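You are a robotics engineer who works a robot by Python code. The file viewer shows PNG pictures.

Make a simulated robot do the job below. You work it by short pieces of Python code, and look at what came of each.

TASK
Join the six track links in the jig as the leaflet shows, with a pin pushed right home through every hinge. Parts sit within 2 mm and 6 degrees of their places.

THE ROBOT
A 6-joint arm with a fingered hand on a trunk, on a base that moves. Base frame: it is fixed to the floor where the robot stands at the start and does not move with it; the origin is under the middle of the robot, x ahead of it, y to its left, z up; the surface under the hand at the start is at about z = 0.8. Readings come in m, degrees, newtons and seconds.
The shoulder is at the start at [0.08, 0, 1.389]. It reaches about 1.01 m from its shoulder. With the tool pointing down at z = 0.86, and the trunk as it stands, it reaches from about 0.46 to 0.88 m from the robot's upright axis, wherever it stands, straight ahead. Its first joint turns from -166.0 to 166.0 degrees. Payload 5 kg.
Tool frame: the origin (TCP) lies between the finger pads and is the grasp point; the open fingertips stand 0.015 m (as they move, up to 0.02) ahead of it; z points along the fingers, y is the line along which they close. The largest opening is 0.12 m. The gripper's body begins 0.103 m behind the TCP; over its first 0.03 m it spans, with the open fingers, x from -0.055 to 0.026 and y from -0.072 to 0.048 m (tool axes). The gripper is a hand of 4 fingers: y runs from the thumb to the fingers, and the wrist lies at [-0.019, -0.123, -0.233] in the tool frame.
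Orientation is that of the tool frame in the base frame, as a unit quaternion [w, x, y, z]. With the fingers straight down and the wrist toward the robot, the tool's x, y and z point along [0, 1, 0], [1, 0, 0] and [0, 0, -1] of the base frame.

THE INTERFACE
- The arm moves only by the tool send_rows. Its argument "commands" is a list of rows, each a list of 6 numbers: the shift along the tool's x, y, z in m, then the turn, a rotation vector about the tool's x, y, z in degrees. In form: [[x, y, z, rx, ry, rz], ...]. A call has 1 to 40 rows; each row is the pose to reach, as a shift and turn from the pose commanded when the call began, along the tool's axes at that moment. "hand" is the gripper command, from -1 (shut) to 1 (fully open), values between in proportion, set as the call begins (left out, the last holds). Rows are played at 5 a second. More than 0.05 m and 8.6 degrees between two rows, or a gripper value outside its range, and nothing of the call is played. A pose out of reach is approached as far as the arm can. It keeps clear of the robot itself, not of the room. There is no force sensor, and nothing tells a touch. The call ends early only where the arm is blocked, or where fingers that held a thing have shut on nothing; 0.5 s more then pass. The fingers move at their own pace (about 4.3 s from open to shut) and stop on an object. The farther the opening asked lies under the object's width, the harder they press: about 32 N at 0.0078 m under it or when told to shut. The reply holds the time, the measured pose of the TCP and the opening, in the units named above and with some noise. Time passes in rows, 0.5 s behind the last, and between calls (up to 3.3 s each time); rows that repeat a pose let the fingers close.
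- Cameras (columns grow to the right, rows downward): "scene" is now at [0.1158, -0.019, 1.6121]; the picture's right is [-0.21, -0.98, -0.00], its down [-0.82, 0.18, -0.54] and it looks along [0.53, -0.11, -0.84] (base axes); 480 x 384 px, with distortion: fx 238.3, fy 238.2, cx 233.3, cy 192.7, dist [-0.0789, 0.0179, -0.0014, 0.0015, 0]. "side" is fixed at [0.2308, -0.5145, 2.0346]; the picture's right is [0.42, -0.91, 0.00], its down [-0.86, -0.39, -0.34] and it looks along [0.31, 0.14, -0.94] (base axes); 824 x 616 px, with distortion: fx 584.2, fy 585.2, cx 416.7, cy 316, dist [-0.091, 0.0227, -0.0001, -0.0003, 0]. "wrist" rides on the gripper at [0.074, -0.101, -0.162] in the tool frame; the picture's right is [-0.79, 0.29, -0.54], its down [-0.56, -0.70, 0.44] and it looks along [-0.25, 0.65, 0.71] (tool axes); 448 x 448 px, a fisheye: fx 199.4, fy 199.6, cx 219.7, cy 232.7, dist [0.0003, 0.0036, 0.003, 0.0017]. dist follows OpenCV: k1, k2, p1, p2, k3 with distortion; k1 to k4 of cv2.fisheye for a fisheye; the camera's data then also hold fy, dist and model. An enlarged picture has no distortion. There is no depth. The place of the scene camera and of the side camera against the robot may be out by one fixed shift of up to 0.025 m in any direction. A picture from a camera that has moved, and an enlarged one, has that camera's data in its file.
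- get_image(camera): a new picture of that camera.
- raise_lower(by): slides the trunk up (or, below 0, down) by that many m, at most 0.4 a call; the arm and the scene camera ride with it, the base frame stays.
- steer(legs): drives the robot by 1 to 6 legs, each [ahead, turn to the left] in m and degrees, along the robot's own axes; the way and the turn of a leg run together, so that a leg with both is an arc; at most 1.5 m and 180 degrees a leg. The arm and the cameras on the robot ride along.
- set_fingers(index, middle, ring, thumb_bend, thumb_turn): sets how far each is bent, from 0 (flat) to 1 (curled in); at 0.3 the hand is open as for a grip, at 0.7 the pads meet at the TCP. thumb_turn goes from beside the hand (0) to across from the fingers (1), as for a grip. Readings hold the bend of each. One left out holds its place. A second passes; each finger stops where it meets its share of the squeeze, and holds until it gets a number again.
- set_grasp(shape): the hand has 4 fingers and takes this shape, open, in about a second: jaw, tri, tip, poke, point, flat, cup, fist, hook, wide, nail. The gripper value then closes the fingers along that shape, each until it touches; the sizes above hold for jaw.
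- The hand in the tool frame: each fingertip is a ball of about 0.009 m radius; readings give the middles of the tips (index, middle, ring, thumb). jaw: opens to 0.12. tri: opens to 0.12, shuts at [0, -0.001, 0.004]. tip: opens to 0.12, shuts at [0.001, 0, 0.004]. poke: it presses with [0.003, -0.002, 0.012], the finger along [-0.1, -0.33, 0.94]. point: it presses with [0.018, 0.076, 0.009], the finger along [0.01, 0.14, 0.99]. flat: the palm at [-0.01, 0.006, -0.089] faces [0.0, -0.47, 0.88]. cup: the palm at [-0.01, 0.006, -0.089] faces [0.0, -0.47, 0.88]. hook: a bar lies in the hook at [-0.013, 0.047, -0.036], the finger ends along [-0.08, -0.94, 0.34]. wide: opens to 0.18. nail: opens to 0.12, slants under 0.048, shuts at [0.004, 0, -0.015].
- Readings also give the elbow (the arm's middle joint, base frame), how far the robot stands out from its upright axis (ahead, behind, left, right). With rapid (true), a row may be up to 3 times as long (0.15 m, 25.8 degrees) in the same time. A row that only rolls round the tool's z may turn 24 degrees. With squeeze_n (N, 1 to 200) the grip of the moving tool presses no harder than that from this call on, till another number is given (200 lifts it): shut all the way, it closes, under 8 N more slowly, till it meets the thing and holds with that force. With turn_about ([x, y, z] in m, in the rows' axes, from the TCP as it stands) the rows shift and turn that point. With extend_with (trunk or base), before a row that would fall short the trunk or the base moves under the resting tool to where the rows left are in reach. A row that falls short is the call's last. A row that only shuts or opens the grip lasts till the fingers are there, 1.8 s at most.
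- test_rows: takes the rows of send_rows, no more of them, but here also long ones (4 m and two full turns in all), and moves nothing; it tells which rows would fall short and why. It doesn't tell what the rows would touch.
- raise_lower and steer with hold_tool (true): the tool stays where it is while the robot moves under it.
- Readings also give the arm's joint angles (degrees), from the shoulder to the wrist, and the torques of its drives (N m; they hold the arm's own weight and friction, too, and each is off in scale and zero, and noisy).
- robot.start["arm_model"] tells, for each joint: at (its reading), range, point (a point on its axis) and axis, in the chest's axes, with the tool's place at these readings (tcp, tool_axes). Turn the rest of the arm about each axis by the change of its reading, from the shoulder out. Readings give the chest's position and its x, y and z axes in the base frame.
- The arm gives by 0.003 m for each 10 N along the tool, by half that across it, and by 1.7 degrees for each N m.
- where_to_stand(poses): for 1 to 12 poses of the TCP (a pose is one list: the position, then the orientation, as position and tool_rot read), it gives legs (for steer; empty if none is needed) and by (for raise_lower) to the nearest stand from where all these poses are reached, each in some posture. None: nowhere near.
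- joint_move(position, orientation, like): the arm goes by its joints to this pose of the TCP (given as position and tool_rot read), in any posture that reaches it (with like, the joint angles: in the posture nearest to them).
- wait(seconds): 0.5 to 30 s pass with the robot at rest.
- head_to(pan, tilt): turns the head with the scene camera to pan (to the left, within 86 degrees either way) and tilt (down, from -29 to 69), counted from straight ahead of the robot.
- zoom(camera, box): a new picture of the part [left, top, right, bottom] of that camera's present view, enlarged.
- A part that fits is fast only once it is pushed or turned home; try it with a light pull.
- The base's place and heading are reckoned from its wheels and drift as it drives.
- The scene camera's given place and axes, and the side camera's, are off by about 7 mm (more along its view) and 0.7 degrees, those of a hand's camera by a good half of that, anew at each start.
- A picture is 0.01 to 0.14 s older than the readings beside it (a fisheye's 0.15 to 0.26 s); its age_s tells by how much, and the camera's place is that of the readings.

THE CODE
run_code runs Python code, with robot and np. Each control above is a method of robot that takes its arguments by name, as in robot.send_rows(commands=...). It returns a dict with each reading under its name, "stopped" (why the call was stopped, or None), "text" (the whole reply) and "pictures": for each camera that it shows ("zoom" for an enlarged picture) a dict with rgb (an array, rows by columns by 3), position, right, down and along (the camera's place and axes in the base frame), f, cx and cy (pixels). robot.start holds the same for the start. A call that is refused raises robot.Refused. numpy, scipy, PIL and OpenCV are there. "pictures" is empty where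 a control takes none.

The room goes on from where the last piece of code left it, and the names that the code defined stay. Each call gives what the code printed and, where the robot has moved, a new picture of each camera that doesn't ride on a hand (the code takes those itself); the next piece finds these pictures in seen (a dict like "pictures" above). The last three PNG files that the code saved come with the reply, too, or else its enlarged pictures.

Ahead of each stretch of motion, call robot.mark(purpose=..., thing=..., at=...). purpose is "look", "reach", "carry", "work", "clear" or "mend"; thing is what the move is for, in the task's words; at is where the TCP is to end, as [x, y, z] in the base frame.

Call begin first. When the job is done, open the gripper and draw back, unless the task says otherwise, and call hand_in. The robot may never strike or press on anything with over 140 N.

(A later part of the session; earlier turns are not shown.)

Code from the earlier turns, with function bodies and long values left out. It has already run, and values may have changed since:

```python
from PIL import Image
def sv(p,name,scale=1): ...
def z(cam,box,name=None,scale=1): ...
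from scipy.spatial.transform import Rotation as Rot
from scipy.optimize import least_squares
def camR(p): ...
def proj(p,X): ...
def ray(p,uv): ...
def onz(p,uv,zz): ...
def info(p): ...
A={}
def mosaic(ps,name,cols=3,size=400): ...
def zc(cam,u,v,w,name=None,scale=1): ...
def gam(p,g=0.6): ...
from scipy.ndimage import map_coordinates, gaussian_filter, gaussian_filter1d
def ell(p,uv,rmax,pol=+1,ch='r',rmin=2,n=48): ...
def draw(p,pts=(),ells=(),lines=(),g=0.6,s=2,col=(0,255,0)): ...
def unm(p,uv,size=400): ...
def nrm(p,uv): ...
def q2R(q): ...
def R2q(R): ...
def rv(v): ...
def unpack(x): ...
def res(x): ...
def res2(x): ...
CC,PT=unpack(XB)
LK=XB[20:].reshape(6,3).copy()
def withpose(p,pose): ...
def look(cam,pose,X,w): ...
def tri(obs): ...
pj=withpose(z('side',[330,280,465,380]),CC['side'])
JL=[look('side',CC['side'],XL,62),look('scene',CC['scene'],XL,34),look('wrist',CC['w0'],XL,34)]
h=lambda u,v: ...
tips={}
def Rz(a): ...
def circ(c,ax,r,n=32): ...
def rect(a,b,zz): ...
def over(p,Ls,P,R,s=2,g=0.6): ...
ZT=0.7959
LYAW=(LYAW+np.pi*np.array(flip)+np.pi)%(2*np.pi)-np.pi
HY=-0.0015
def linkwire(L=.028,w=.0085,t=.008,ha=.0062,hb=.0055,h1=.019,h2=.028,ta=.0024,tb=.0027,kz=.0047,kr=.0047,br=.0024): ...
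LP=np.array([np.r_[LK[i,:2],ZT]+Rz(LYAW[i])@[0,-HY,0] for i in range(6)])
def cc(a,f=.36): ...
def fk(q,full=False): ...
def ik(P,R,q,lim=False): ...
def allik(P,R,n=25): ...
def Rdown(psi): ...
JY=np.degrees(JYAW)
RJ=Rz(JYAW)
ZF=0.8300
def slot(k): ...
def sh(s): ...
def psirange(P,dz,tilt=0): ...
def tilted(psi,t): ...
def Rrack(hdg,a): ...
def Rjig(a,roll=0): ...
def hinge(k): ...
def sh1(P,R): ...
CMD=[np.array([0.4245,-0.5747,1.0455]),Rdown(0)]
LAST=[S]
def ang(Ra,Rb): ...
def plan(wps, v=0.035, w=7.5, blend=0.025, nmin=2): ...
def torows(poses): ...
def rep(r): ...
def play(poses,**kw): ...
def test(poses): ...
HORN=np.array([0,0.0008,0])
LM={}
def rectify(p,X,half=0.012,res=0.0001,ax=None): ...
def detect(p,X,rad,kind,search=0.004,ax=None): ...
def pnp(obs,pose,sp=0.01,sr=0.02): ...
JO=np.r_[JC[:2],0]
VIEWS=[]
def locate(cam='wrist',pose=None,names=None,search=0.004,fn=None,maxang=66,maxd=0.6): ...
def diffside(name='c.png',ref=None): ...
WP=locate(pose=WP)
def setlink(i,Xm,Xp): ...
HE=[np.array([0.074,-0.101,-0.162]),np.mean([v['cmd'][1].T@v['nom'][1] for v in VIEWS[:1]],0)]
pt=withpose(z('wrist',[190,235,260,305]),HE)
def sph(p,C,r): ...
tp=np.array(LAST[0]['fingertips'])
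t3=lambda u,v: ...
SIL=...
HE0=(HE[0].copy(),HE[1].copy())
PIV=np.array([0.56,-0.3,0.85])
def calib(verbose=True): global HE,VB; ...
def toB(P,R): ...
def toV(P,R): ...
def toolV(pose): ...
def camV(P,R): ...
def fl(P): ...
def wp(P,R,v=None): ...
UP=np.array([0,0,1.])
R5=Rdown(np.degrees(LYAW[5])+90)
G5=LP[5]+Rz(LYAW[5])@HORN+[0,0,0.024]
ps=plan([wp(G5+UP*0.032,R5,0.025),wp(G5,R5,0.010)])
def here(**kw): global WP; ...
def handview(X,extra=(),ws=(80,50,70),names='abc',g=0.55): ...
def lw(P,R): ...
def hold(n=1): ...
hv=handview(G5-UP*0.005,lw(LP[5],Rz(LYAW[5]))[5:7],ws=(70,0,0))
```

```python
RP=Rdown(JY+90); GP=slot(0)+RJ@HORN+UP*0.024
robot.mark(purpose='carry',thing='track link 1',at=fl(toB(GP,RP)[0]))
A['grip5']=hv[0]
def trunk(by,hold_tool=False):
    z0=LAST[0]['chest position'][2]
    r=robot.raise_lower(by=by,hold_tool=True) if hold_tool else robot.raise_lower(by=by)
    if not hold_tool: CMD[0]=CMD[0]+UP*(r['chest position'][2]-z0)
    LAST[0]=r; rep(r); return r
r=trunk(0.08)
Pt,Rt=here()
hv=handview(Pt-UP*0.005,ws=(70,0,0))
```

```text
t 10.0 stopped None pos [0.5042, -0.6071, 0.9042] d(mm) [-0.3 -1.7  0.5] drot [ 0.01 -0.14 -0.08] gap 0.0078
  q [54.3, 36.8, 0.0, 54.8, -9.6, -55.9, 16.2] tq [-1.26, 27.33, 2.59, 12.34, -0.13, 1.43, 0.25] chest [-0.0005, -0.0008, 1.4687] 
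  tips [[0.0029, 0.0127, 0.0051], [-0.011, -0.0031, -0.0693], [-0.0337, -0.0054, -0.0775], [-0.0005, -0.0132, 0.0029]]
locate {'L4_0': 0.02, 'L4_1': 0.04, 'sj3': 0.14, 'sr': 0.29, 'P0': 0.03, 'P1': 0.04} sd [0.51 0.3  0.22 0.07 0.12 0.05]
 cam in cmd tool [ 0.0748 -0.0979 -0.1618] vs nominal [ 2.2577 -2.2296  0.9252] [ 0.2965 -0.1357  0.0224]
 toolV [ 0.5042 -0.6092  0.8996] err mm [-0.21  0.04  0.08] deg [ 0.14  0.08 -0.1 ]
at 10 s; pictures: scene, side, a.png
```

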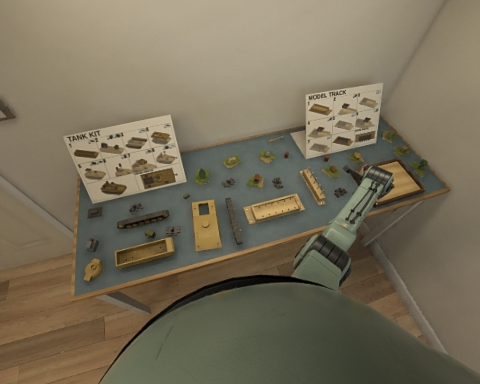

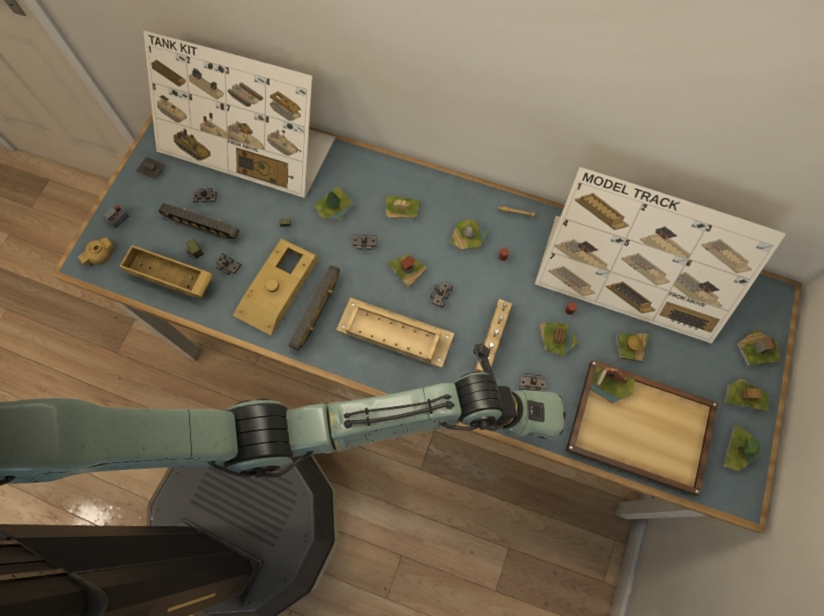

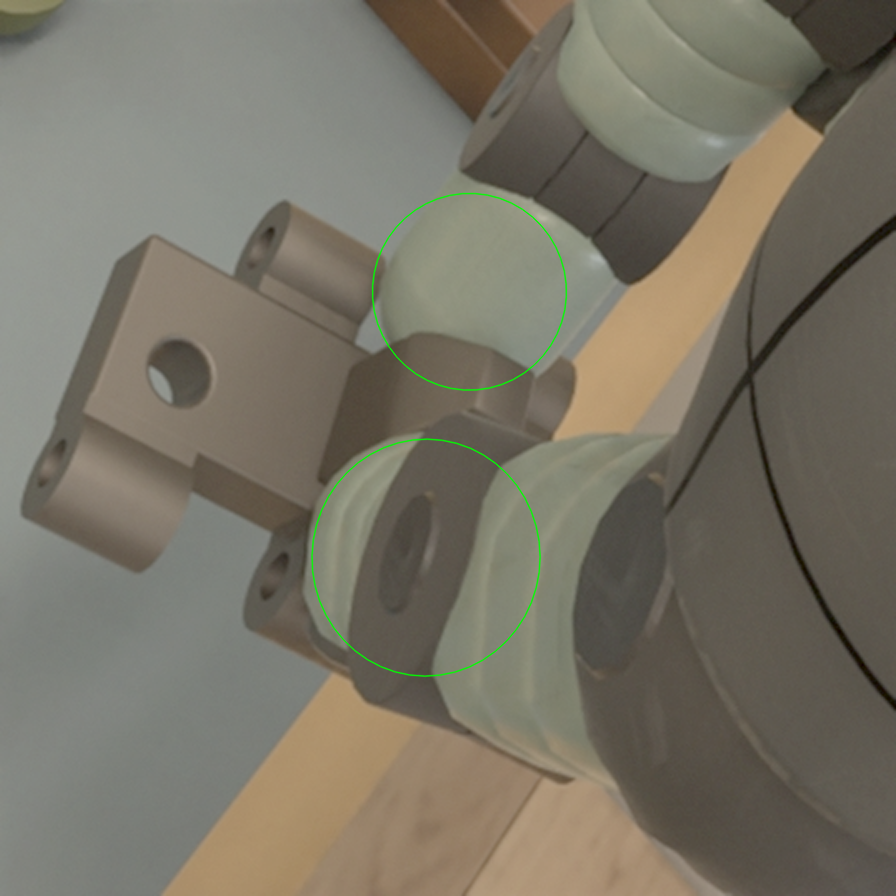

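```python
for k in('L5_0','L5_1'): LM.pop(k,None)
A['held5']=hv[0]
SP=dict(L=.028,yA=.0088,yB=-.0070,y0=0.0,kz=.0046,kr=.0046,br=.0024,kw=.0053,kp=.0113,ha=.006,hy0=-.0052,hy1=.0068,h1=.019,h2=.028,ta=.0024,tb=.0024,hr=.0031)
def link_edges(sp,C):
    # returns points, tangents, ids ; C camera in link frame
    g=sp; t=.008; P=[];Tn=[];ID=[]
    def seg(a,b,n):
        a=np.array(a,float);b=np.array(b,float); s=np.linspace(.1,.9,n)[:,None]; P.append(a+(b-a)*s); Tn.append(np.tile((b-a)/np.linalg.norm(b-a),(n,1))); ID.append(np.full(n,len(P)))
    def cir(c,e1,e2,r,n,a0=0,a1=2*np.pi):
        th=np.linspace(a0,a1,n,endpoint=False)[:,None]; e1=np.array(e1,float);e2=np.array(e2,float); P.append(np.array(c)+r*(np.cos(th)*e1+np.sin(th)*e2)); Tn.append(-np.sin(th)*e1+np.cos(th)*e2); ID.append(np.full(n,len(P)))
    for sx in(-1,1):
        cir([sx*.021,HY,t],[1,0,0],[0,1,0],g['hr'],24)
        for zz in(0,t): seg([sx*g['L'],-.008,zz],[sx*g['L'],g['yA'],zz],10)
        seg([sx*g['L'],g['yA'],0],[sx*g['L'],g['yA'],t],4)
    for i in range(5):
        sg=-1 if i%2==0 else 1; y=g['y0']+sg*.014; xc=(i-2)*g['kp']; xa,xb=xc-g['kw'],xc+g['kw']
        if i==0: xa=-g['L']
        if i==4: xb=g['L']
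        yb=g['yA'] if sg<0 else g['yB']
        for zz in(0,t): seg([xa,yb,zz],[xb,yb,zz],6)
        for x in(xa,xb):
            cir([x,y,g['kz']],[0,sg,0],[0,0,1],g['kr'],12,-2.0,2.2); cir([x,y,g['kz']],[0,1,0],[0,0,1],g['br'],14)
        d=C[1:]-[y,g['kz']]; D=np.linalg.norm(d); b=np.arctan2(d[1],d[0]); al=np.arccos(g['kr']/D)
        for s2 in(-1,1):
            q=np.array([y,g['kz']])+g['kr']*np.array([np.cos(b+s2*al),np.sin(b+s2*al)]); seg([xa,*q],[xb,*q],7)
    hc=(g['hy0']+g['hy1'])/2
    for sx in(-1,1):
        seg([sx*g['ha'],g['hy0'],t],[sx*g['ha'],g['hy1'],t],7)
        for yy,ty in((g['hy0'],hc-g['tb']),(g['hy1'],hc+g['tb'])):
            seg([sx*(g['ha']-.0002),yy,t],[sx*(g['ha']-.0002),yy,g['h1']],5); seg([sx*(g['ha']-.0002),yy,g['h1']],[sx*g['ta'],ty,g['h2']],4)
        seg([sx*g['ta'],hc-g['tb'],g['h2']],[sx*g['ta'],hc+g['tb'],g['h2']],3); seg([-g['ta'],hc+sx*g['tb'],g['h2']],[g['ta'],hc+sx*g['tb'],g['h2']],3)
    for yy in(g['hy0'],g['hy1']): seg([-g['ha'],yy,t],[g['ha'],yy,t],7)
    return np.vstack(P),np.vstack(Tn),np.concatenate(ID)
def link_inside(g,Q,e=0.00005):
    x,y,zz=Q[...,0],Q[...,1],Q[...,2]
    m=(abs(x)<g['L']-e)&(y>g['yB']+e)&(y<g['yA']-e)&(zz>e)&(zz<.008-e)
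    for i in range(5):
        sg=-1 if i%2==0 else 1; yc=g['y0']+sg*.014; xc=(i-2)*g['kp']; inx=(abs(x-xc)<g['kw']-e)&(abs(x)<g['L']-e)
        m|=inx&((np.hypot(y-yc,zz-g['kz'])<g['kr']-e)|((y*sg>0)&(y*sg<.012)&(zz>e)&(zz<.008-e)))
    hc=(g['hy0']+g['hy1'])/2; hb=(g['hy1']-g['hy0'])/2; s=np.clip((zz-g['h1'])/(g['h2']-g['h1']),0,1)
    m|=(abs(x)<(g['ha']-.0002)*(1-s)+g['ta']*s-e)&(abs(y-hc)<hb*(1-s)+g['tb']*s-e)&(zz>.004)&(zz<g['h2']-e)
    return m
def capsule_hidden(C,X,caps):
    hid=np.zeros(len(X),bool); d=X-C; Ld=np.linalg.norm(d,axis=1); d=d/Ld[:,None]
    for a,b,ra,rb in caps:
        for s in np.linspace(0,1,12):
            c=a+(b-a)*s-C; tt=d@c; hid|=(np.linalg.norm(c-d*tt[:,None],axis=1)<ra+(rb-ra)*s)&(tt<Ld)
    return hid
def fingercaps(Pt,Rt):
    tp=np.array(LAST[0]['fingertips']); f=lambda v:Pt+Rt@np.array(v)
    return [(f(tp[3]),f(tp[3]+[0,-.008,-.016]),.0115,.0135),(f(tp[3]+[0,-.008,-.016]),f(tp[3]+[-.003,-.022,-.055]),.0125,.014),(f(tp[3]+[-.003,-.022,-.055]),f([-.005,-.05,-.10]),.017,.022),(f(tp[0]),f(tp[0]+[0,.012,-.03]),.0095,.011)]
def edge_search(p,X,Tn,rng_px,thr=0.012):
    if '_g' not in p: p['_g']=gaussian_filter(np.log(np.asarray(p['rgb']).astype(float)+15),(0.8,0.8,0))
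    uv=proj(p,X); tv=proj(p,X+Tn*1e-4)-uv; tl=np.linalg.norm(tv,axis=1); tv/=tl[:,None]+1e-12; nv=np.c_[-tv[:,1],tv[:,0]]
    ss=np.arange(-rng_px-1,rng_px+1.01,0.25); prof=0
    for o in(-1,0,1):
        Q=uv[:,None]+ss[None,:,None]*nv[:,None]+o*tv[:,None]
        prof=prof+np.stack([map_coordinates(p['_g'][...,c],[Q[...,1],Q[...,0]],order=1,mode='nearest') for c in range(3)],-1)/3
    gr=gaussian_filter1d(prof,2,axis=1,order=1)*4; lum=gr.mean(2,keepdims=True); m=np.sqrt(lum[...,0]**2+4*((gr-lum)**2).mean(2))
    i=(m*np.exp(-0.5*(ss/(rng_px*1.0))**2)).argmax(1)
    for k in range(6):
        ii=np.clip(i[:,None]+[-1,0,1],0,len(ss)-1); i=ii[np.arange(len(i)),np.take_along_axis(m,ii,1).argmax(1)]
    mm=m[np.arange(len(i)),i]; H,Wd=p['rgb'].shape[:2]
    ok=(mm>thr)&(abs(ss[i])<rng_px)&(uv[:,0]>3)&(uv[:,0]<Wd-4)&(uv[:,1]>3)&(uv[:,1]<H-4)
    return uv+ss[i][:,None]*nv,nv,ok,np.clip(mm/0.04,0.3,1)
def link_vis(sp,C,Pl):
    d=C-Pl; d/=np.linalg.norm(d,axis=1)[:,None]; ts=np.r_[np.arange(.0003,.004,.0003),np.arange(.004,.06,.001)]
    return ~link_inside(sp,Pl[:,None]+ts[None,:,None]*d[:,None]).any(1)
def link_match(p,sp,P,R,rng,caps=()):
    C=R.T@(p['position']-P); Pl,Tl,ID=link_edges(sp,C); vis=link_vis(sp,C,Pl); X=P+Pl@R.T
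    if len(caps): vis&=~capsule_hidden(p['position'],X,caps)
    ppm=p['f']/((P-p['position'])@p['along'])
    q,nv,ok,w=edge_search(p,X,Tl@R.T,max(1.5,rng*ppm)); return q,nv,ok&vis,w
LP5old=np.r_[LK[5,:2],ZT]+Rz(LK[5,2])@[0,-HY,0]
TR=[(withpose(A['w0','L%d'%i],CC['w0']),LP[i],Rz(LYAW[i]),()) for i in(2,3,4)]+[(withpose(A['w0','L5'],CC['w0']),LP5old,Rz(LK[5,2]),())]+[(withpose(A['side','L%d'%i],CC['side']),LP[i],Rz(LYAW[i]),()) for i in range(4)]+[(withpose(A['scene','L%d'%i],CC['scene']),LP[i],Rz(LYAW[i]),()) for i in (3,4)]
keys=list(SP)
for rng in(.0008,.0006,.0004,.0004):
    Ms=[link_match(p,SP,P,R,rng) for p,P,R,c in TR]; x0=np.array([SP[k] for k in keys])
    def f(x):
        sp=dict(zip(keys,x)); r=[]
        for (p,P,R,c),(q,nv,ok,w) in zip(TR,Ms):
            Pl=link_edges(sp,R.T@(p['position']-P))[0]; r.append((((proj(p,P+Pl@R.T)-q)*nv).sum(1)*w)[ok])
        return np.r_[np.concatenate(r),(x-x0)/0.002]
    s=least_squares(f,x0,x_scale=1e-3,loss='cauchy',f_scale=0.5,max_nfev=10); SP=dict(zip(keys,s.x)); print(np.median(abs(s.fun)),{k:round(v*1000,2) for k,v in SP.items()})
def link_show(p,P,R,caps=(),s=3):
    C=R.T@(p['position']-P); Pl,Tl,ID=link_edges(SP,C); vis=link_vis(SP,C,Pl); X=P+Pl@R.T
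    if len(caps): vis&=~capsule_hidden(p['position'],X,caps)
    return draw(p,pts=proj(p,X[vis]),s=s,g=0.55)
mosaic([cc(link_show(p,P,R)) for p,P,R,c in [TR[0],TR[1],TR[3],TR[5]]],'a.png',2,600)
```

```text
0.46628421370536455 {'L': np.float64(27.93), 'yA': np.float64(9.29), 'yB': np.float64(-7.33), 'y0': np.float64(0.88), 'kz': np.float64(5.16), 'kr': np.float64(4.84), 'br': np.float64(1.99), 'kw': np.float64(5.39), 'kp': np.float64(11.29), 'ha': np.float64(5.88), 'hy0': np.float64(-4.83), 'hy1': np.float64(6.76), 'h1': np.float64(20.2), 'h2': np.float64(28.06), 'ta': np.float64(2.47), 'tb': np.float64(2.94), 'hr': np.float64(2.95)}
0.35328523946153223 {'L': np.float64(27.96), 'yA': np.float64(9.3), 'yB': np.float64(-7.33), 'y0': np.float64(0.98), 'kz': np.float64(5.2), 'kr': np.float64(4.95), 'br': np.float64(2.09), 'kw': np.float64(5.39), 'kp': np.float64(11.28), 'ha': np.float64(5.88), 'hy0': np.float64(-4.82), 'hy1': np.float64(6.77), 'h1': np.float64(20.42), 'h2': np.float64(28.02), 'ta': np.float64(2.46), 'tb': np.float64(2.94), 'hr': np.float64(2.94)}
0.2979680067557589 {'L': np.float64(27.97), 'yA': np.float64(9.3), 'yB': np.float64(-7.33), 'y0': np.float64(0.98), 'kz': np.float64(5.2), 'kr': np.float64(4.94), 'br': np.float64(2.11), 'kw': np.float64(5.39), 'kp': np.float64(11.28), 'ha': np.float64(5.88), 'hy0': np.float64(-4.82), 'hy1': np.float64(6.77), 'h1': np.float64(20.42), 'h2': np.float64(28.02), 'ta': np.float64(2.45), 'tb': np.float64(2.93), 'hr': np.float64(2.94)}
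0.2973819945490217 {'L': np.float64(27.97), 'yA': np.float64(9.3), 'yB': np.float64(-7.33), 'y0': np.float64(0.98), 'kz': np.float64(5.21), 'kr': np.float64(4.94), 'br': np.float64(2.11), 'kw': np.float64(5.39), 'kp': np.float64(11.28), 'ha': np.float64(5.88), 'hy0': np.float64(-4.82), 'hy1': np.float64(6.77), 'h1': np.float64(20.44), 'h2': np.float64(28.02), 'ta': np.float64(2.45), 'tb': np.float64(2.93), 'hr': np.float64(2.94)}
at 10 s; pictures: a.png
```

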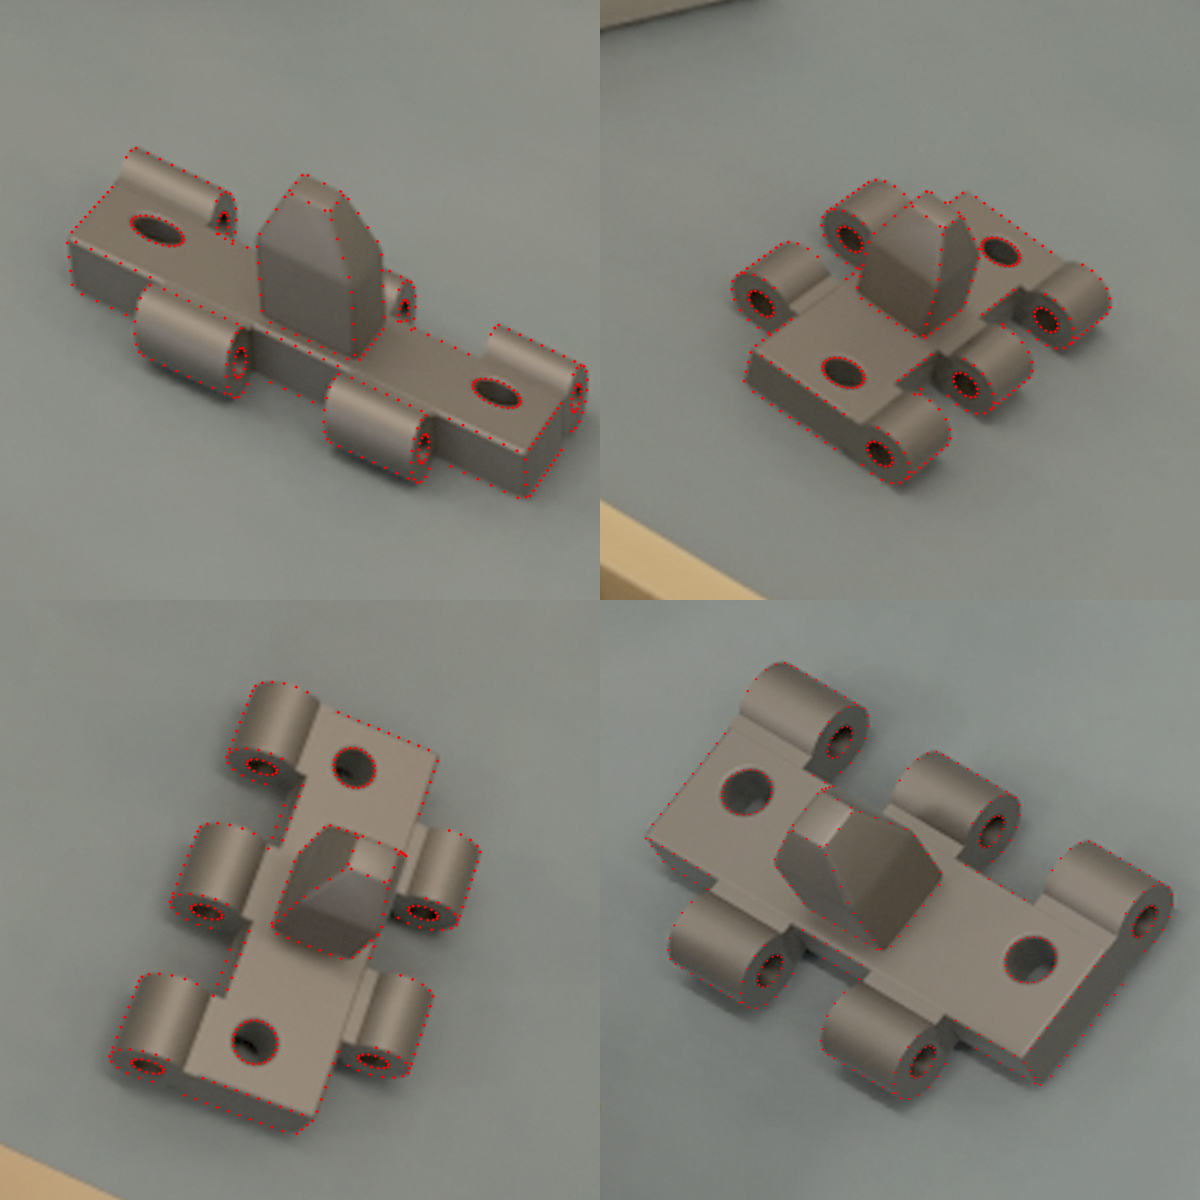

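```python
SP={k:float(v) for k,v in SP.items()}; HORN=np.array([0,0.00098,0])
def fit_link(views,P,R,rngs=(.002,.0012,.0007,.0004,.0004),sp=0.003,sr=0.1):
    P0_,R0_=P.copy(),R.copy()
    for rng in rngs:
        Ms=[link_match(p,SP,P,R,rng,c) for p,c in views]; Pls=[link_edges(SP,R.T@(p['position']-P))[0] for p,c in views]
        def f(x):
            Pn=P+x[:3]; Rn=rv(x[3:])@R
            return np.r_[np.concatenate([(((proj(p,Pn+Pl@Rn.T)-q)*nv).sum(1)*w)[ok] for (p,c),Pl,(q,nv,ok,w) in zip(views,Pls,Ms)]),(Pn-P0_)/sp*.5,Rot.from_matrix(Rn@R0_.T).as_rotvec()/sr*.5]
        s=least_squares(f,np.zeros(6),x_scale=[1e-3]*3+[.03]*3,loss='cauchy',f_scale=max(.5,rng*1500)); P=P+s.x[:3]; R=rv(s.x[3:])@R
    sd=np.sqrt(np.diag(np.linalg.inv(s.jac.T@s.jac)))*.5
    print('fit n',len(s.fun)-6,'med',round(float(np.median(abs(s.fun))),2),'sd',np.round(sd*[1e3,1e3,1e3,57,57,57],2)); return P,R
def rd(R): return np.round(np.degrees(Rot.from_matrix(R).as_rotvec()),2)
def held(H0,extra=False,name='a.png'):
    Pt,Rt=toolV(WP); caps=fingercaps(Pt,Rt); P,R=Pt+Rt@H0[0],Rt@H0[1]
    p=look('wrist',WP,P+R@[0,0,.008],66)
    P,R=fit_link([(p,caps)],P,R); Image.fromarray(link_show(p,P,R,caps,2)).save(name)
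    H=(Rt.T@(P-Pt),Rt.T@R); print('in hand',np.round(H[0]*1000,2),'change',np.round((H[0]-H0[0])*1000,2),rd(H[1]@H0[1].T)); return H
H0=(R5.T@(LP[5]-G5),R5.T@Rz(LYAW[5])); H=held(H0)
# jig model, frame: origin at peg centroid on z=0, axes RJ
JP=dict(xf=-.0284,xw=.0285,xo=.0378,yi=.0926,yo=.1013,yi2=-.0876,yo2=-.0963,zf=.8300,zw=.8386,ze=.8362,zp=.8039,xp=.0518,yp=.1272,yp2=-.1222,pr=.0027,ph=.0045)
def jig_boxes(g): return [(g['xf'],g['xp'],g['yp2'],g['yp'],ZT,g['zp']),(g['xf'],g['xo'],g['yo2'],g['yo'],ZT,g['zf']),(g['xw'],g['xo'],g['yo2'],g['yo'],ZT,g['zw']),(g['xf'],g['xo'],g['yi'],g['yo'],ZT,g['ze']),(g['xf'],g['xo'],g['yo2'],g['yi2'],ZT,g['ze'])]
def jig_edges(g,C):
    P=[];Tn=[]
    def seg(a,b,n):
        a=np.array(a,float);b=np.array(b,float); s=np.linspace(.5/n,1-.5/n,n)[:,None]; P.append(a+(b-a)*s); Tn.append(np.tile((b-a)/np.linalg.norm(b-a),(n,1)))
    def top(x0,x1,y0,y1,zz,skip=()):
        c=[(x0,y0),(x1,y0),(x1,y1),(x0,y1)]; 
        for i in range(4):
            if i in skip: continue
            a,b=c[i],c[(i+1)%4]; Ld=np.hypot(a[0]-b[0],a[1]-b[1]); seg([*a,zz],[*b,zz],6 if Ld<.02 else (28 if Ld<.12 else 70))
    top(g['xf'],g['xp'],g['yp2'],g['yp'],g['zp'],(3,)); top(g['xw'],g['xo'],g['yo2'],g['yo'],g['zw']); top(g['xf'],g['xw'],g['yi'],g['yo'],g['ze'],(1,)); top(g['xf'],g['xw'],g['yo2'],g['yi2'],g['ze'],(1,))
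    seg([g['xf'],g['yi2'],g['zf']],[g['xf'],g['yi'],g['zf']],70); seg([g['xf'],g['yo'],g['zp']],[g['xf'],g['yp'],g['zp']],10); seg([g['xf'],g['yo2'],g['zp']],[g['xf'],g['yp2'],g['zp']],10)
    for x in(g['xf'],g['xo']):
        for y in(g['yo'],g['yo2']): seg([x,y,g['zp']],[x,y,g['ze']],12)
    for k in range(6):
        for sx in(-1,1):
            c=np.array([sx*.021,(2.5-k)*.028]); b=np.arctan2(*(C[:2]-c)[::-1]); th=b+np.linspace(-1.4,1.4,9)
            P.append(np.c_[c[0]+g['pr']*np.cos(th),c[1]+g['pr']*np.sin(th),np.full(9,g['zf'])]); Tn.append(np.c_[-np.sin(th),np.cos(th),0*th])
            for s2 in(-1,1): q=c+g['pr']*np.array([np.cos(b+s2*np.pi/2),np.sin(b+s2*np.pi/2)]); seg([*q,g['zf']],[*q,g['zf']+g['ph']],2)
    return np.vstack(P),np.vstack(Tn)
PLACED=[]; PINSIN=[]
def jig_match(p,g,rng,caps=(),links=()):
    C=RJ.T@(p['position']-JO); Pl,Tl=jig_edges(g,C); X=JO+Pl@RJ.T
    d=C-Pl; d/=np.linalg.norm(d,axis=1)[:,None]; ts=np.r_[np.arange(.0004,.004,.0004),np.arange(.004,.12,.0015)]; Q=Pl[:,None]+ts[None,:,None]*d[:,None]; hid=np.zeros(len(Pl),bool); e=5e-5
    for b in jig_boxes(g): hid|=((Q[...,0]>b[0]+e)&(Q[...,0]<b[1]-e)&(Q[...,1]>b[2]+e)&(Q[...,1]<b[3]-e)&(Q[...,2]<b[5]-e)).any(1)
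    Qw=JO+Q@RJ.T
    for Pk,Rk in list(links)+[(slot(k),RJ) for k in PLACED]: hid|=link_inside(SP,(Qw-Pk)@Rk,e=-0.0012).any(1)
    caps=list(caps)+[(hinge(k),hinge(k)-RJ[:,0]*.012,.007,.007) for k in PINSIN]
    if len(caps): hid|=capsule_hidden(p['position'],X,caps)
    hid|=((X-p['position'])@p['along'])<0.02
    ppm=p['f']/np.median(np.linalg.norm(X-p['position'],axis=1))
    q,nv,ok,w=edge_search(p,X,Tl@RJ.T,max(1.5,rng*ppm)); return q,nv,ok&~hid,w,X
JT=JL+[pj,withpose(A['w_jig'],CC['w0']),withpose(A['w_rack'],CC['w0'])]+[tips[k,0][0] for k in(2,5)]; keys=list(JP)
for rng in(.002,.001,.0005,.0004):
    Ms=[jig_match(p,JP,rng) for p in JT]; x0=np.array([JP[k] for k in keys])
    def f(x):
        g=dict(zip(keys,x))
        return np.r_[np.concatenate([(((proj(p,JO+jig_edges(g,RJ.T@(p['position']-JO))[0]@RJ.T)-q)*nv).sum(1)*w)[ok] for p,(q,nv,ok,w,X) in zip(JT,Ms)]),(x-x0)/.002]
    s=least_squares(f,x0,x_scale=1e-3,loss='cauchy',f_scale=max(.5,rng*1000),max_nfev=12); JP={k:float(v) for k,v in zip(keys,s.x)}; print(np.median(abs(s.fun)),{k:round(v*1000,2) for k,v in JP.items()})
mosaic([draw(p,pts=proj(p,m[4][m[2]]),g=.9) for p,m in list(zip(JT,Ms))[1:5]],'b.png',2,600)
```

```text
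fit n 194 med 0.28 sd [0.03 0.11 0.15 0.11 0.11 0.06]
in hand [ 0.74 -0.53 24.16] change [0.74 0.27 0.16] [-0.51  0.41 -3.94]
0.3505875102183143 {'xf': -27.95, 'xw': 28.61, 'xo': 37.56, 'yi': 92.52, 'yo': 101.09, 'yi2': -87.48, 'yo2': -95.98, 'zf': 830.04, 'zw': 839.05, 'ze': 836.72, 'zp': 803.86, 'xp': 49.83, 'yp': 127.56, 'yp2': -122.6, 'pr': 2.42, 'ph': 4.39}
0.30673242924631516 {'xf': -27.93, 'xw': 28.6, 'xo': 37.53, 'yi': 92.51, 'yo': 101.09, 'yi2': -87.49, 'yo2': -95.94, 'zf': 830.01, 'zw': 839.07, 'ze': 836.72, 'zp': 803.91, 'xp': 48.97, 'yp': 127.55, 'yp2': -122.6, 'pr': 2.41, 'ph': 4.39}
0.261566444643088 {'xf': -27.93, 'xw': 28.64, 'xo': 37.53, 'yi': 92.52, 'yo': 101.13, 'yi2': -87.49, 'yo2': -95.9, 'zf': 830.03, 'zw': 838.97, 'ze': 836.7, 'zp': 803.93, 'xp': 48.94, 'yp': 127.54, 'yp2': -122.45, 'pr': 2.41, 'ph': 4.39}
0.2543251848604082 {'xf': -27.93, 'xw': 28.65, 'xo': 37.54, 'yi': 92.52, 'yo': 101.13, 'yi2': -87.49, 'yo2': -95.9, 'zf': 830.02, 'zw': 838.96, 'ze': 836.69, 'zp': 803.93, 'xp': 48.94, 'yp': 127.54, 'yp2': -122.46, 'pr': 2.42, 'ph': 4.39}
at 10 s; pictures: a.png, b.png
```

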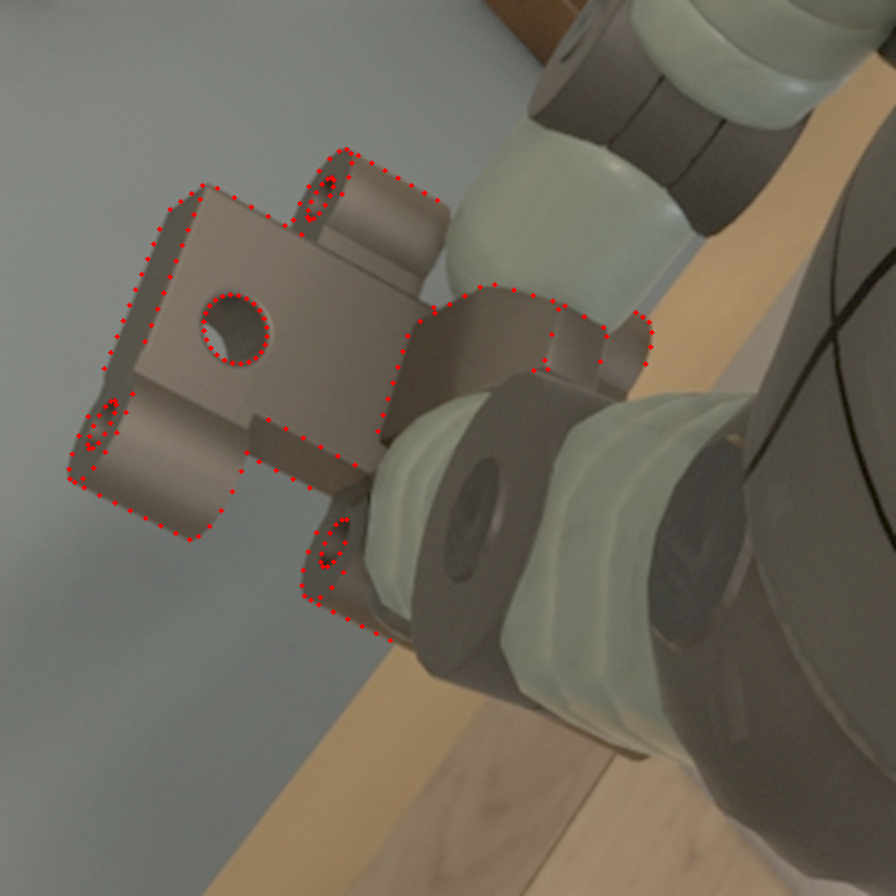

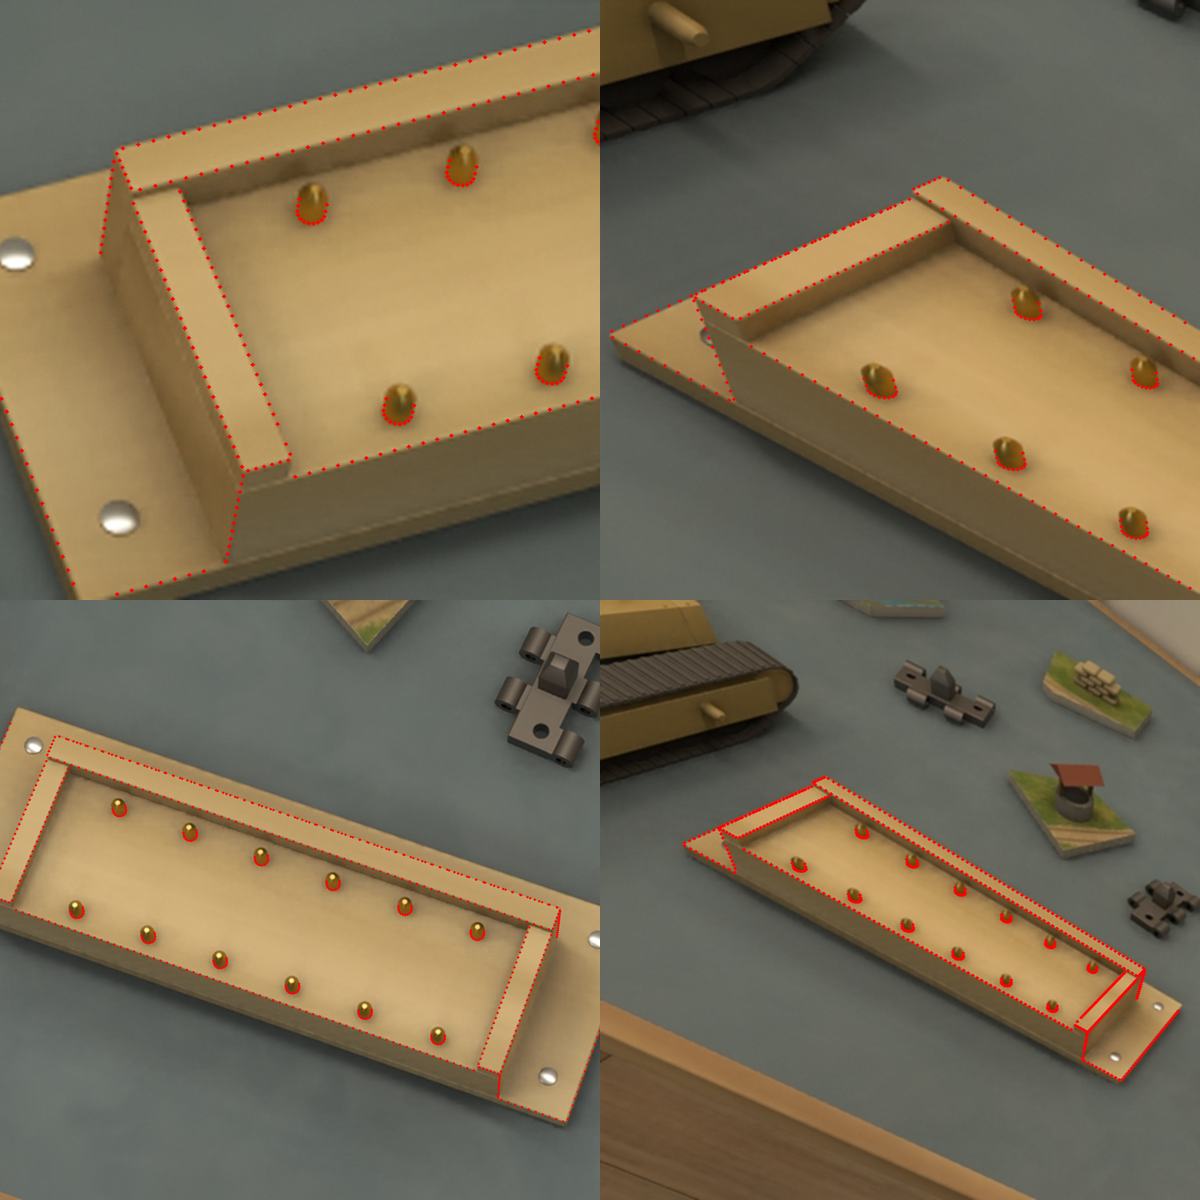

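```python
def hinge(k): return slot(k)+RJ@[-0.028,-0.014+SP['y0'],SP['kz']]
def tool_for(H,P,R):
    Rt=R@H[1].T; return P-Rt@H[0],Rt
def locate_jig(pose,cam='wrist',caps=(),links=(),name=None,rngs=(.003,.0015,.0007,.0004,.0004),ys=(.085,.0,-.085)):
    ps=[]
    for y in ys:
        X=JO+RJ@[0.005,y,ZF]; c=(X-pose[0])@pose[1]; d=np.linalg.norm(c)
        if np.degrees(np.arccos(c[2]/d))>55: continue
        ps.append(look(cam,pose,X,{'wrist':min(110,22/d),'scene':44,'side':80}[cam]))
    p0=pose
    for rng in rngs:
        Ms=[]
        for p in ps:
            p['position']=pose[0]; p['right'],p['down'],p['along']=pose[1].T; Ms.append(jig_match(p,JP,rng,caps,links))
        def f(x):
            po=(pose[0]+x[:3],rv(x[3:])@pose[1])
            return np.r_[np.concatenate([((proj(withpose(p,po),X[ok])-q[ok])*nv[ok]).sum(1)*w[ok] for p,(q,nv,ok,w,X) in zip(ps,Ms)]),(po[0]-p0[0])/.003*.5,Rot.from_matrix(po[1]@p0[1].T).as_rotvec()/.006*.5]
        s=least_squares(f,np.zeros(6),x_scale=[1e-3]*3+[.005]*3,loss='cauchy',f_scale=max(.5,rng*1500)); pose=(pose[0]+s.x[:3],rv(s.x[3:])@pose[1])
    sd=np.sqrt(np.diag(np.linalg.inv(s.jac.T@s.jac)))*.5
    print('jig fit n',len(s.fun)-6,'med',round(float(np.median(abs(s.fun))),2),'sd',np.round(sd*[1e3,1e3,1e3,57,57,57],2))
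    if name: mosaic([draw(p,pts=proj(withpose(p,pose),m[4][m[2]]),g=.7) for p,m in zip(ps,Ms)],name,len(ps),600)
    return pose
def here_jig(H=None,name=None,extra=(),**kw):
    global WP
    Pc,Rc=toV(*CMD); WP=locate_jig(camV(Pc,Rc),caps=fingercaps(Pc,Rc)+list(extra),links=[] if H is None else [(Pc+Rc@H[0],Rc@H[1])],name=name,**kw); Pt,Rt=toolV(WP)
    VIEWS.append(dict(cmd=(CMD[0].copy(),CMD[1].copy()),pose=WP,q=LAST[0]['joint angles']))
    print(' toolV',Pt,'err mm',np.round((Pt-Pc)*1000,2),'deg',rd(Rt@Rc.T)); return Pt,Rt
calib()
GP,RP=tool_for(H,slot(0),RJ)
ps=plan([wp(GP+UP*0.04,RP),wp(GP+UP*0.016,RP,0.012)]); r=test(ps)
assert 'every row is in reach' in r['text']
r=play(ps)
Pt,Rt=here_jig(H,'b.png'); H=held(H)
def linkerr(H,k):
    Pt,Rt=toolV(WP); print('link vs slot (mm, jig axes)',np.round(RJ.T@(Pt+Rt@H[0]-slot(k))*1000,2),'deg',rd(RJ.T@Rt@H[1]))
linkerr(H,0)
```

```text
x [ 2.71 -0.43 -3.7   0.21  0.32  0.07  0.92  3.69  4.1   0.01  0.02 -0.14  8.74  9.38]
sd [0.6  0.62 0.84 0.1  0.1  0.23 1.21 0.6  0.91 0.05 0.05 0.23 0.2  0.21]
[[-0.4   0.43  0.   -0.01 -0.02  0.04]
 [ 0.51 -0.49 -0.07  0.02 -0.1   0.15]
 [-0.11  0.04  0.06  0.1   0.05 -0.07]]
[ 0.19  0.16  0.09 -0.02 -0.25 -0.32  0.25 -0.33 -0.25 -0.16  0.13]
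test 26 every row is in reach
fingertips at the last pose, as now bent (base frame): [[0.56, -0.197, 0.869], [0.574, -0.212, 0.944], [0.597, -0.213, 0.953], [0.564, -0.222, 0.872]]
t 15.4 stopped None pos [0.5641, -0.2087, 0.8744] d(mm) [0.6 0.3 0.1] drot [-0.09 -0.17 -0.05] gap 0.0075
  q [33.2, 34.4, 0.0, 54.5, 31.5, -107.9, -119.1] tq [-1.03, 24.2, 2.25, 10.34, 1.18, -0.65, 0.35] chest [-0.0002, -0.0013, 1.4693] 
  tips [[0.0029, 0.0127, 0.0051], [-0.011, -0.0031, -0.0693], [-0.0337, -0.0054, -0.0775], [-0.0005, -0.0132, 0.0029]]
Traceback (most recent call last):
  File "code29", line 10, in locate_jig
    ps.append(look(cam,pose,X,{'wrist':min(110,22/d),'scene':44,'side':80}[cam]))
              ~~~~^^^^^^^^^^^^^^^^^^^^^^^^^^^^^^^^^^^^^^^^^^^^^^^^^^^^^^^^^^^^^^
  File "code10", line 9, in look
    return withpose(zc(cam,uv[0],uv[1],w),pose)
                    ~~^^^^^^^^^^^^^^^^^^^
  File "code7", line 13, in zc
    return z(cam,[round(u-w/2),round(v-w*asp/2),round(u+w/2),round(v+w*asp/2)],name,scale)
  File "code2", line 3, in z
    r=robot.zoom(camera=cam,box=[int(b) for b in box]); p=r['pictures']['zoom']
Refused: 462 is not a number from 0 to 448
at 15 s; pictures: scene, side, 161_zoom.png, 162_zoom.png
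```

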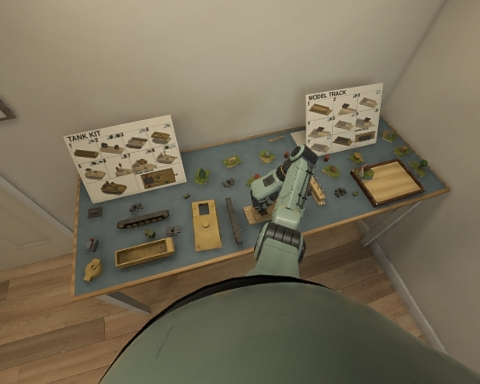

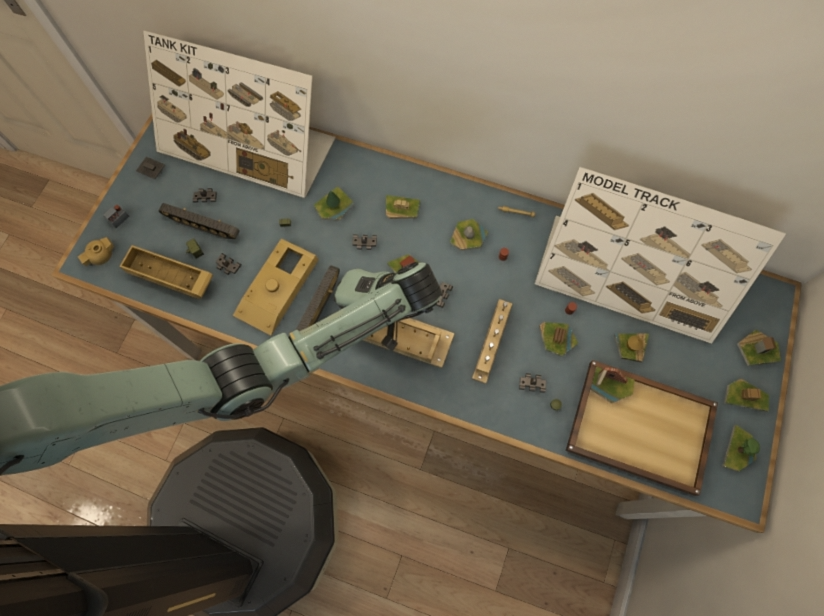

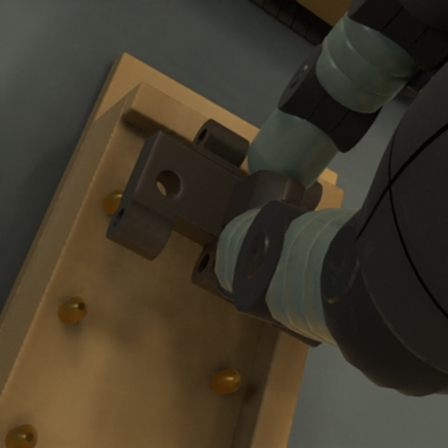

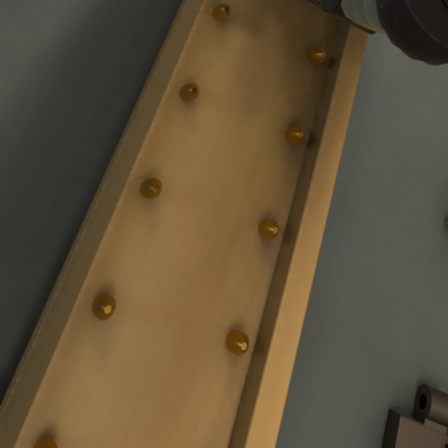

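```python
def zc(cam,u,v,w,name=None,scale=1):
    Wd,Hh={'side':(824,616),'scene':(480,384),'wrist':(448,448)}[cam]; hh=w*Hh/Wd
    u=np.clip(u,w/2,Wd-w/2); v=np.clip(v,hh/2,Hh-hh/2)
    return z(cam,[round(u-w/2),round(v-hh/2),round(u+w/2),round(v+hh/2)],name,scale)
def linkerr(H,k):
    Pt,Rt=toolV(WP); print('link vs slot (mm, jig axes)',np.round(RJ.T@(Pt+Rt@H[0]-slot(k))*1000,2),'deg',rd(RJ.T@Rt@H[1]))
Pt,Rt=here_jig(H,'b.png'); H=held(H); linkerr(H,0)
def scene_pose():
    dz=LAST[0]['chest position'][2]-1.3891
    CC['scene']=locate('scene',pose=(SC0[0]+UP*dz,SC0[1]),names=[k for k in LM if k[0] in 'Ls']); return CC['scene']
SC0=CC['scene']; scene_pose(); print(CC['scene'][0]-SC0[0],rd(CC['scene'][1]@SC0[1].T))
hv=handview(Pt-UP*0.01,lw(Pt+Rt@H[0],Rt@H[1])[5:7],ws=(0,36,0),names='ccc')
```

```text
jig fit n 301 med 0.35 sd [0.52 0.27 0.25 0.06 0.14 0.04]
 toolV [ 0.5609 -0.213   0.8701] err mm [-1.42 -0.35 -0.03] deg [ 0.19 -0.33  0.13]
fit n 199 med 0.26 sd [0.06 0.1  0.15 0.12 0.11 0.06]
in hand [ 1.17 -0.54 24.22] change [ 0.43 -0.    0.06] [-0.13  0.11  1.3 ]
link vs slot (mm, jig axes) [-1.72 -0.14 15.9 ] deg [ 0.31 -0.25 -1.16]
locate {'L0_0': 0.03, 'L0_1': 0.04, 'L1_0': 0.07, 'L1_1': 0.03, 'L2_0': 0.05, 'L2_1': 0.03, 'L4_1': 0.02, 'sj0': 0.16} sd [0.84 0.55 0.6  0.03 0.06 0.02]
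[-0.0007  0.0008  0.0788] [-0.03 -0.06 -0.02]
at 15 s; pictures: b.png, a.png, c.png
```

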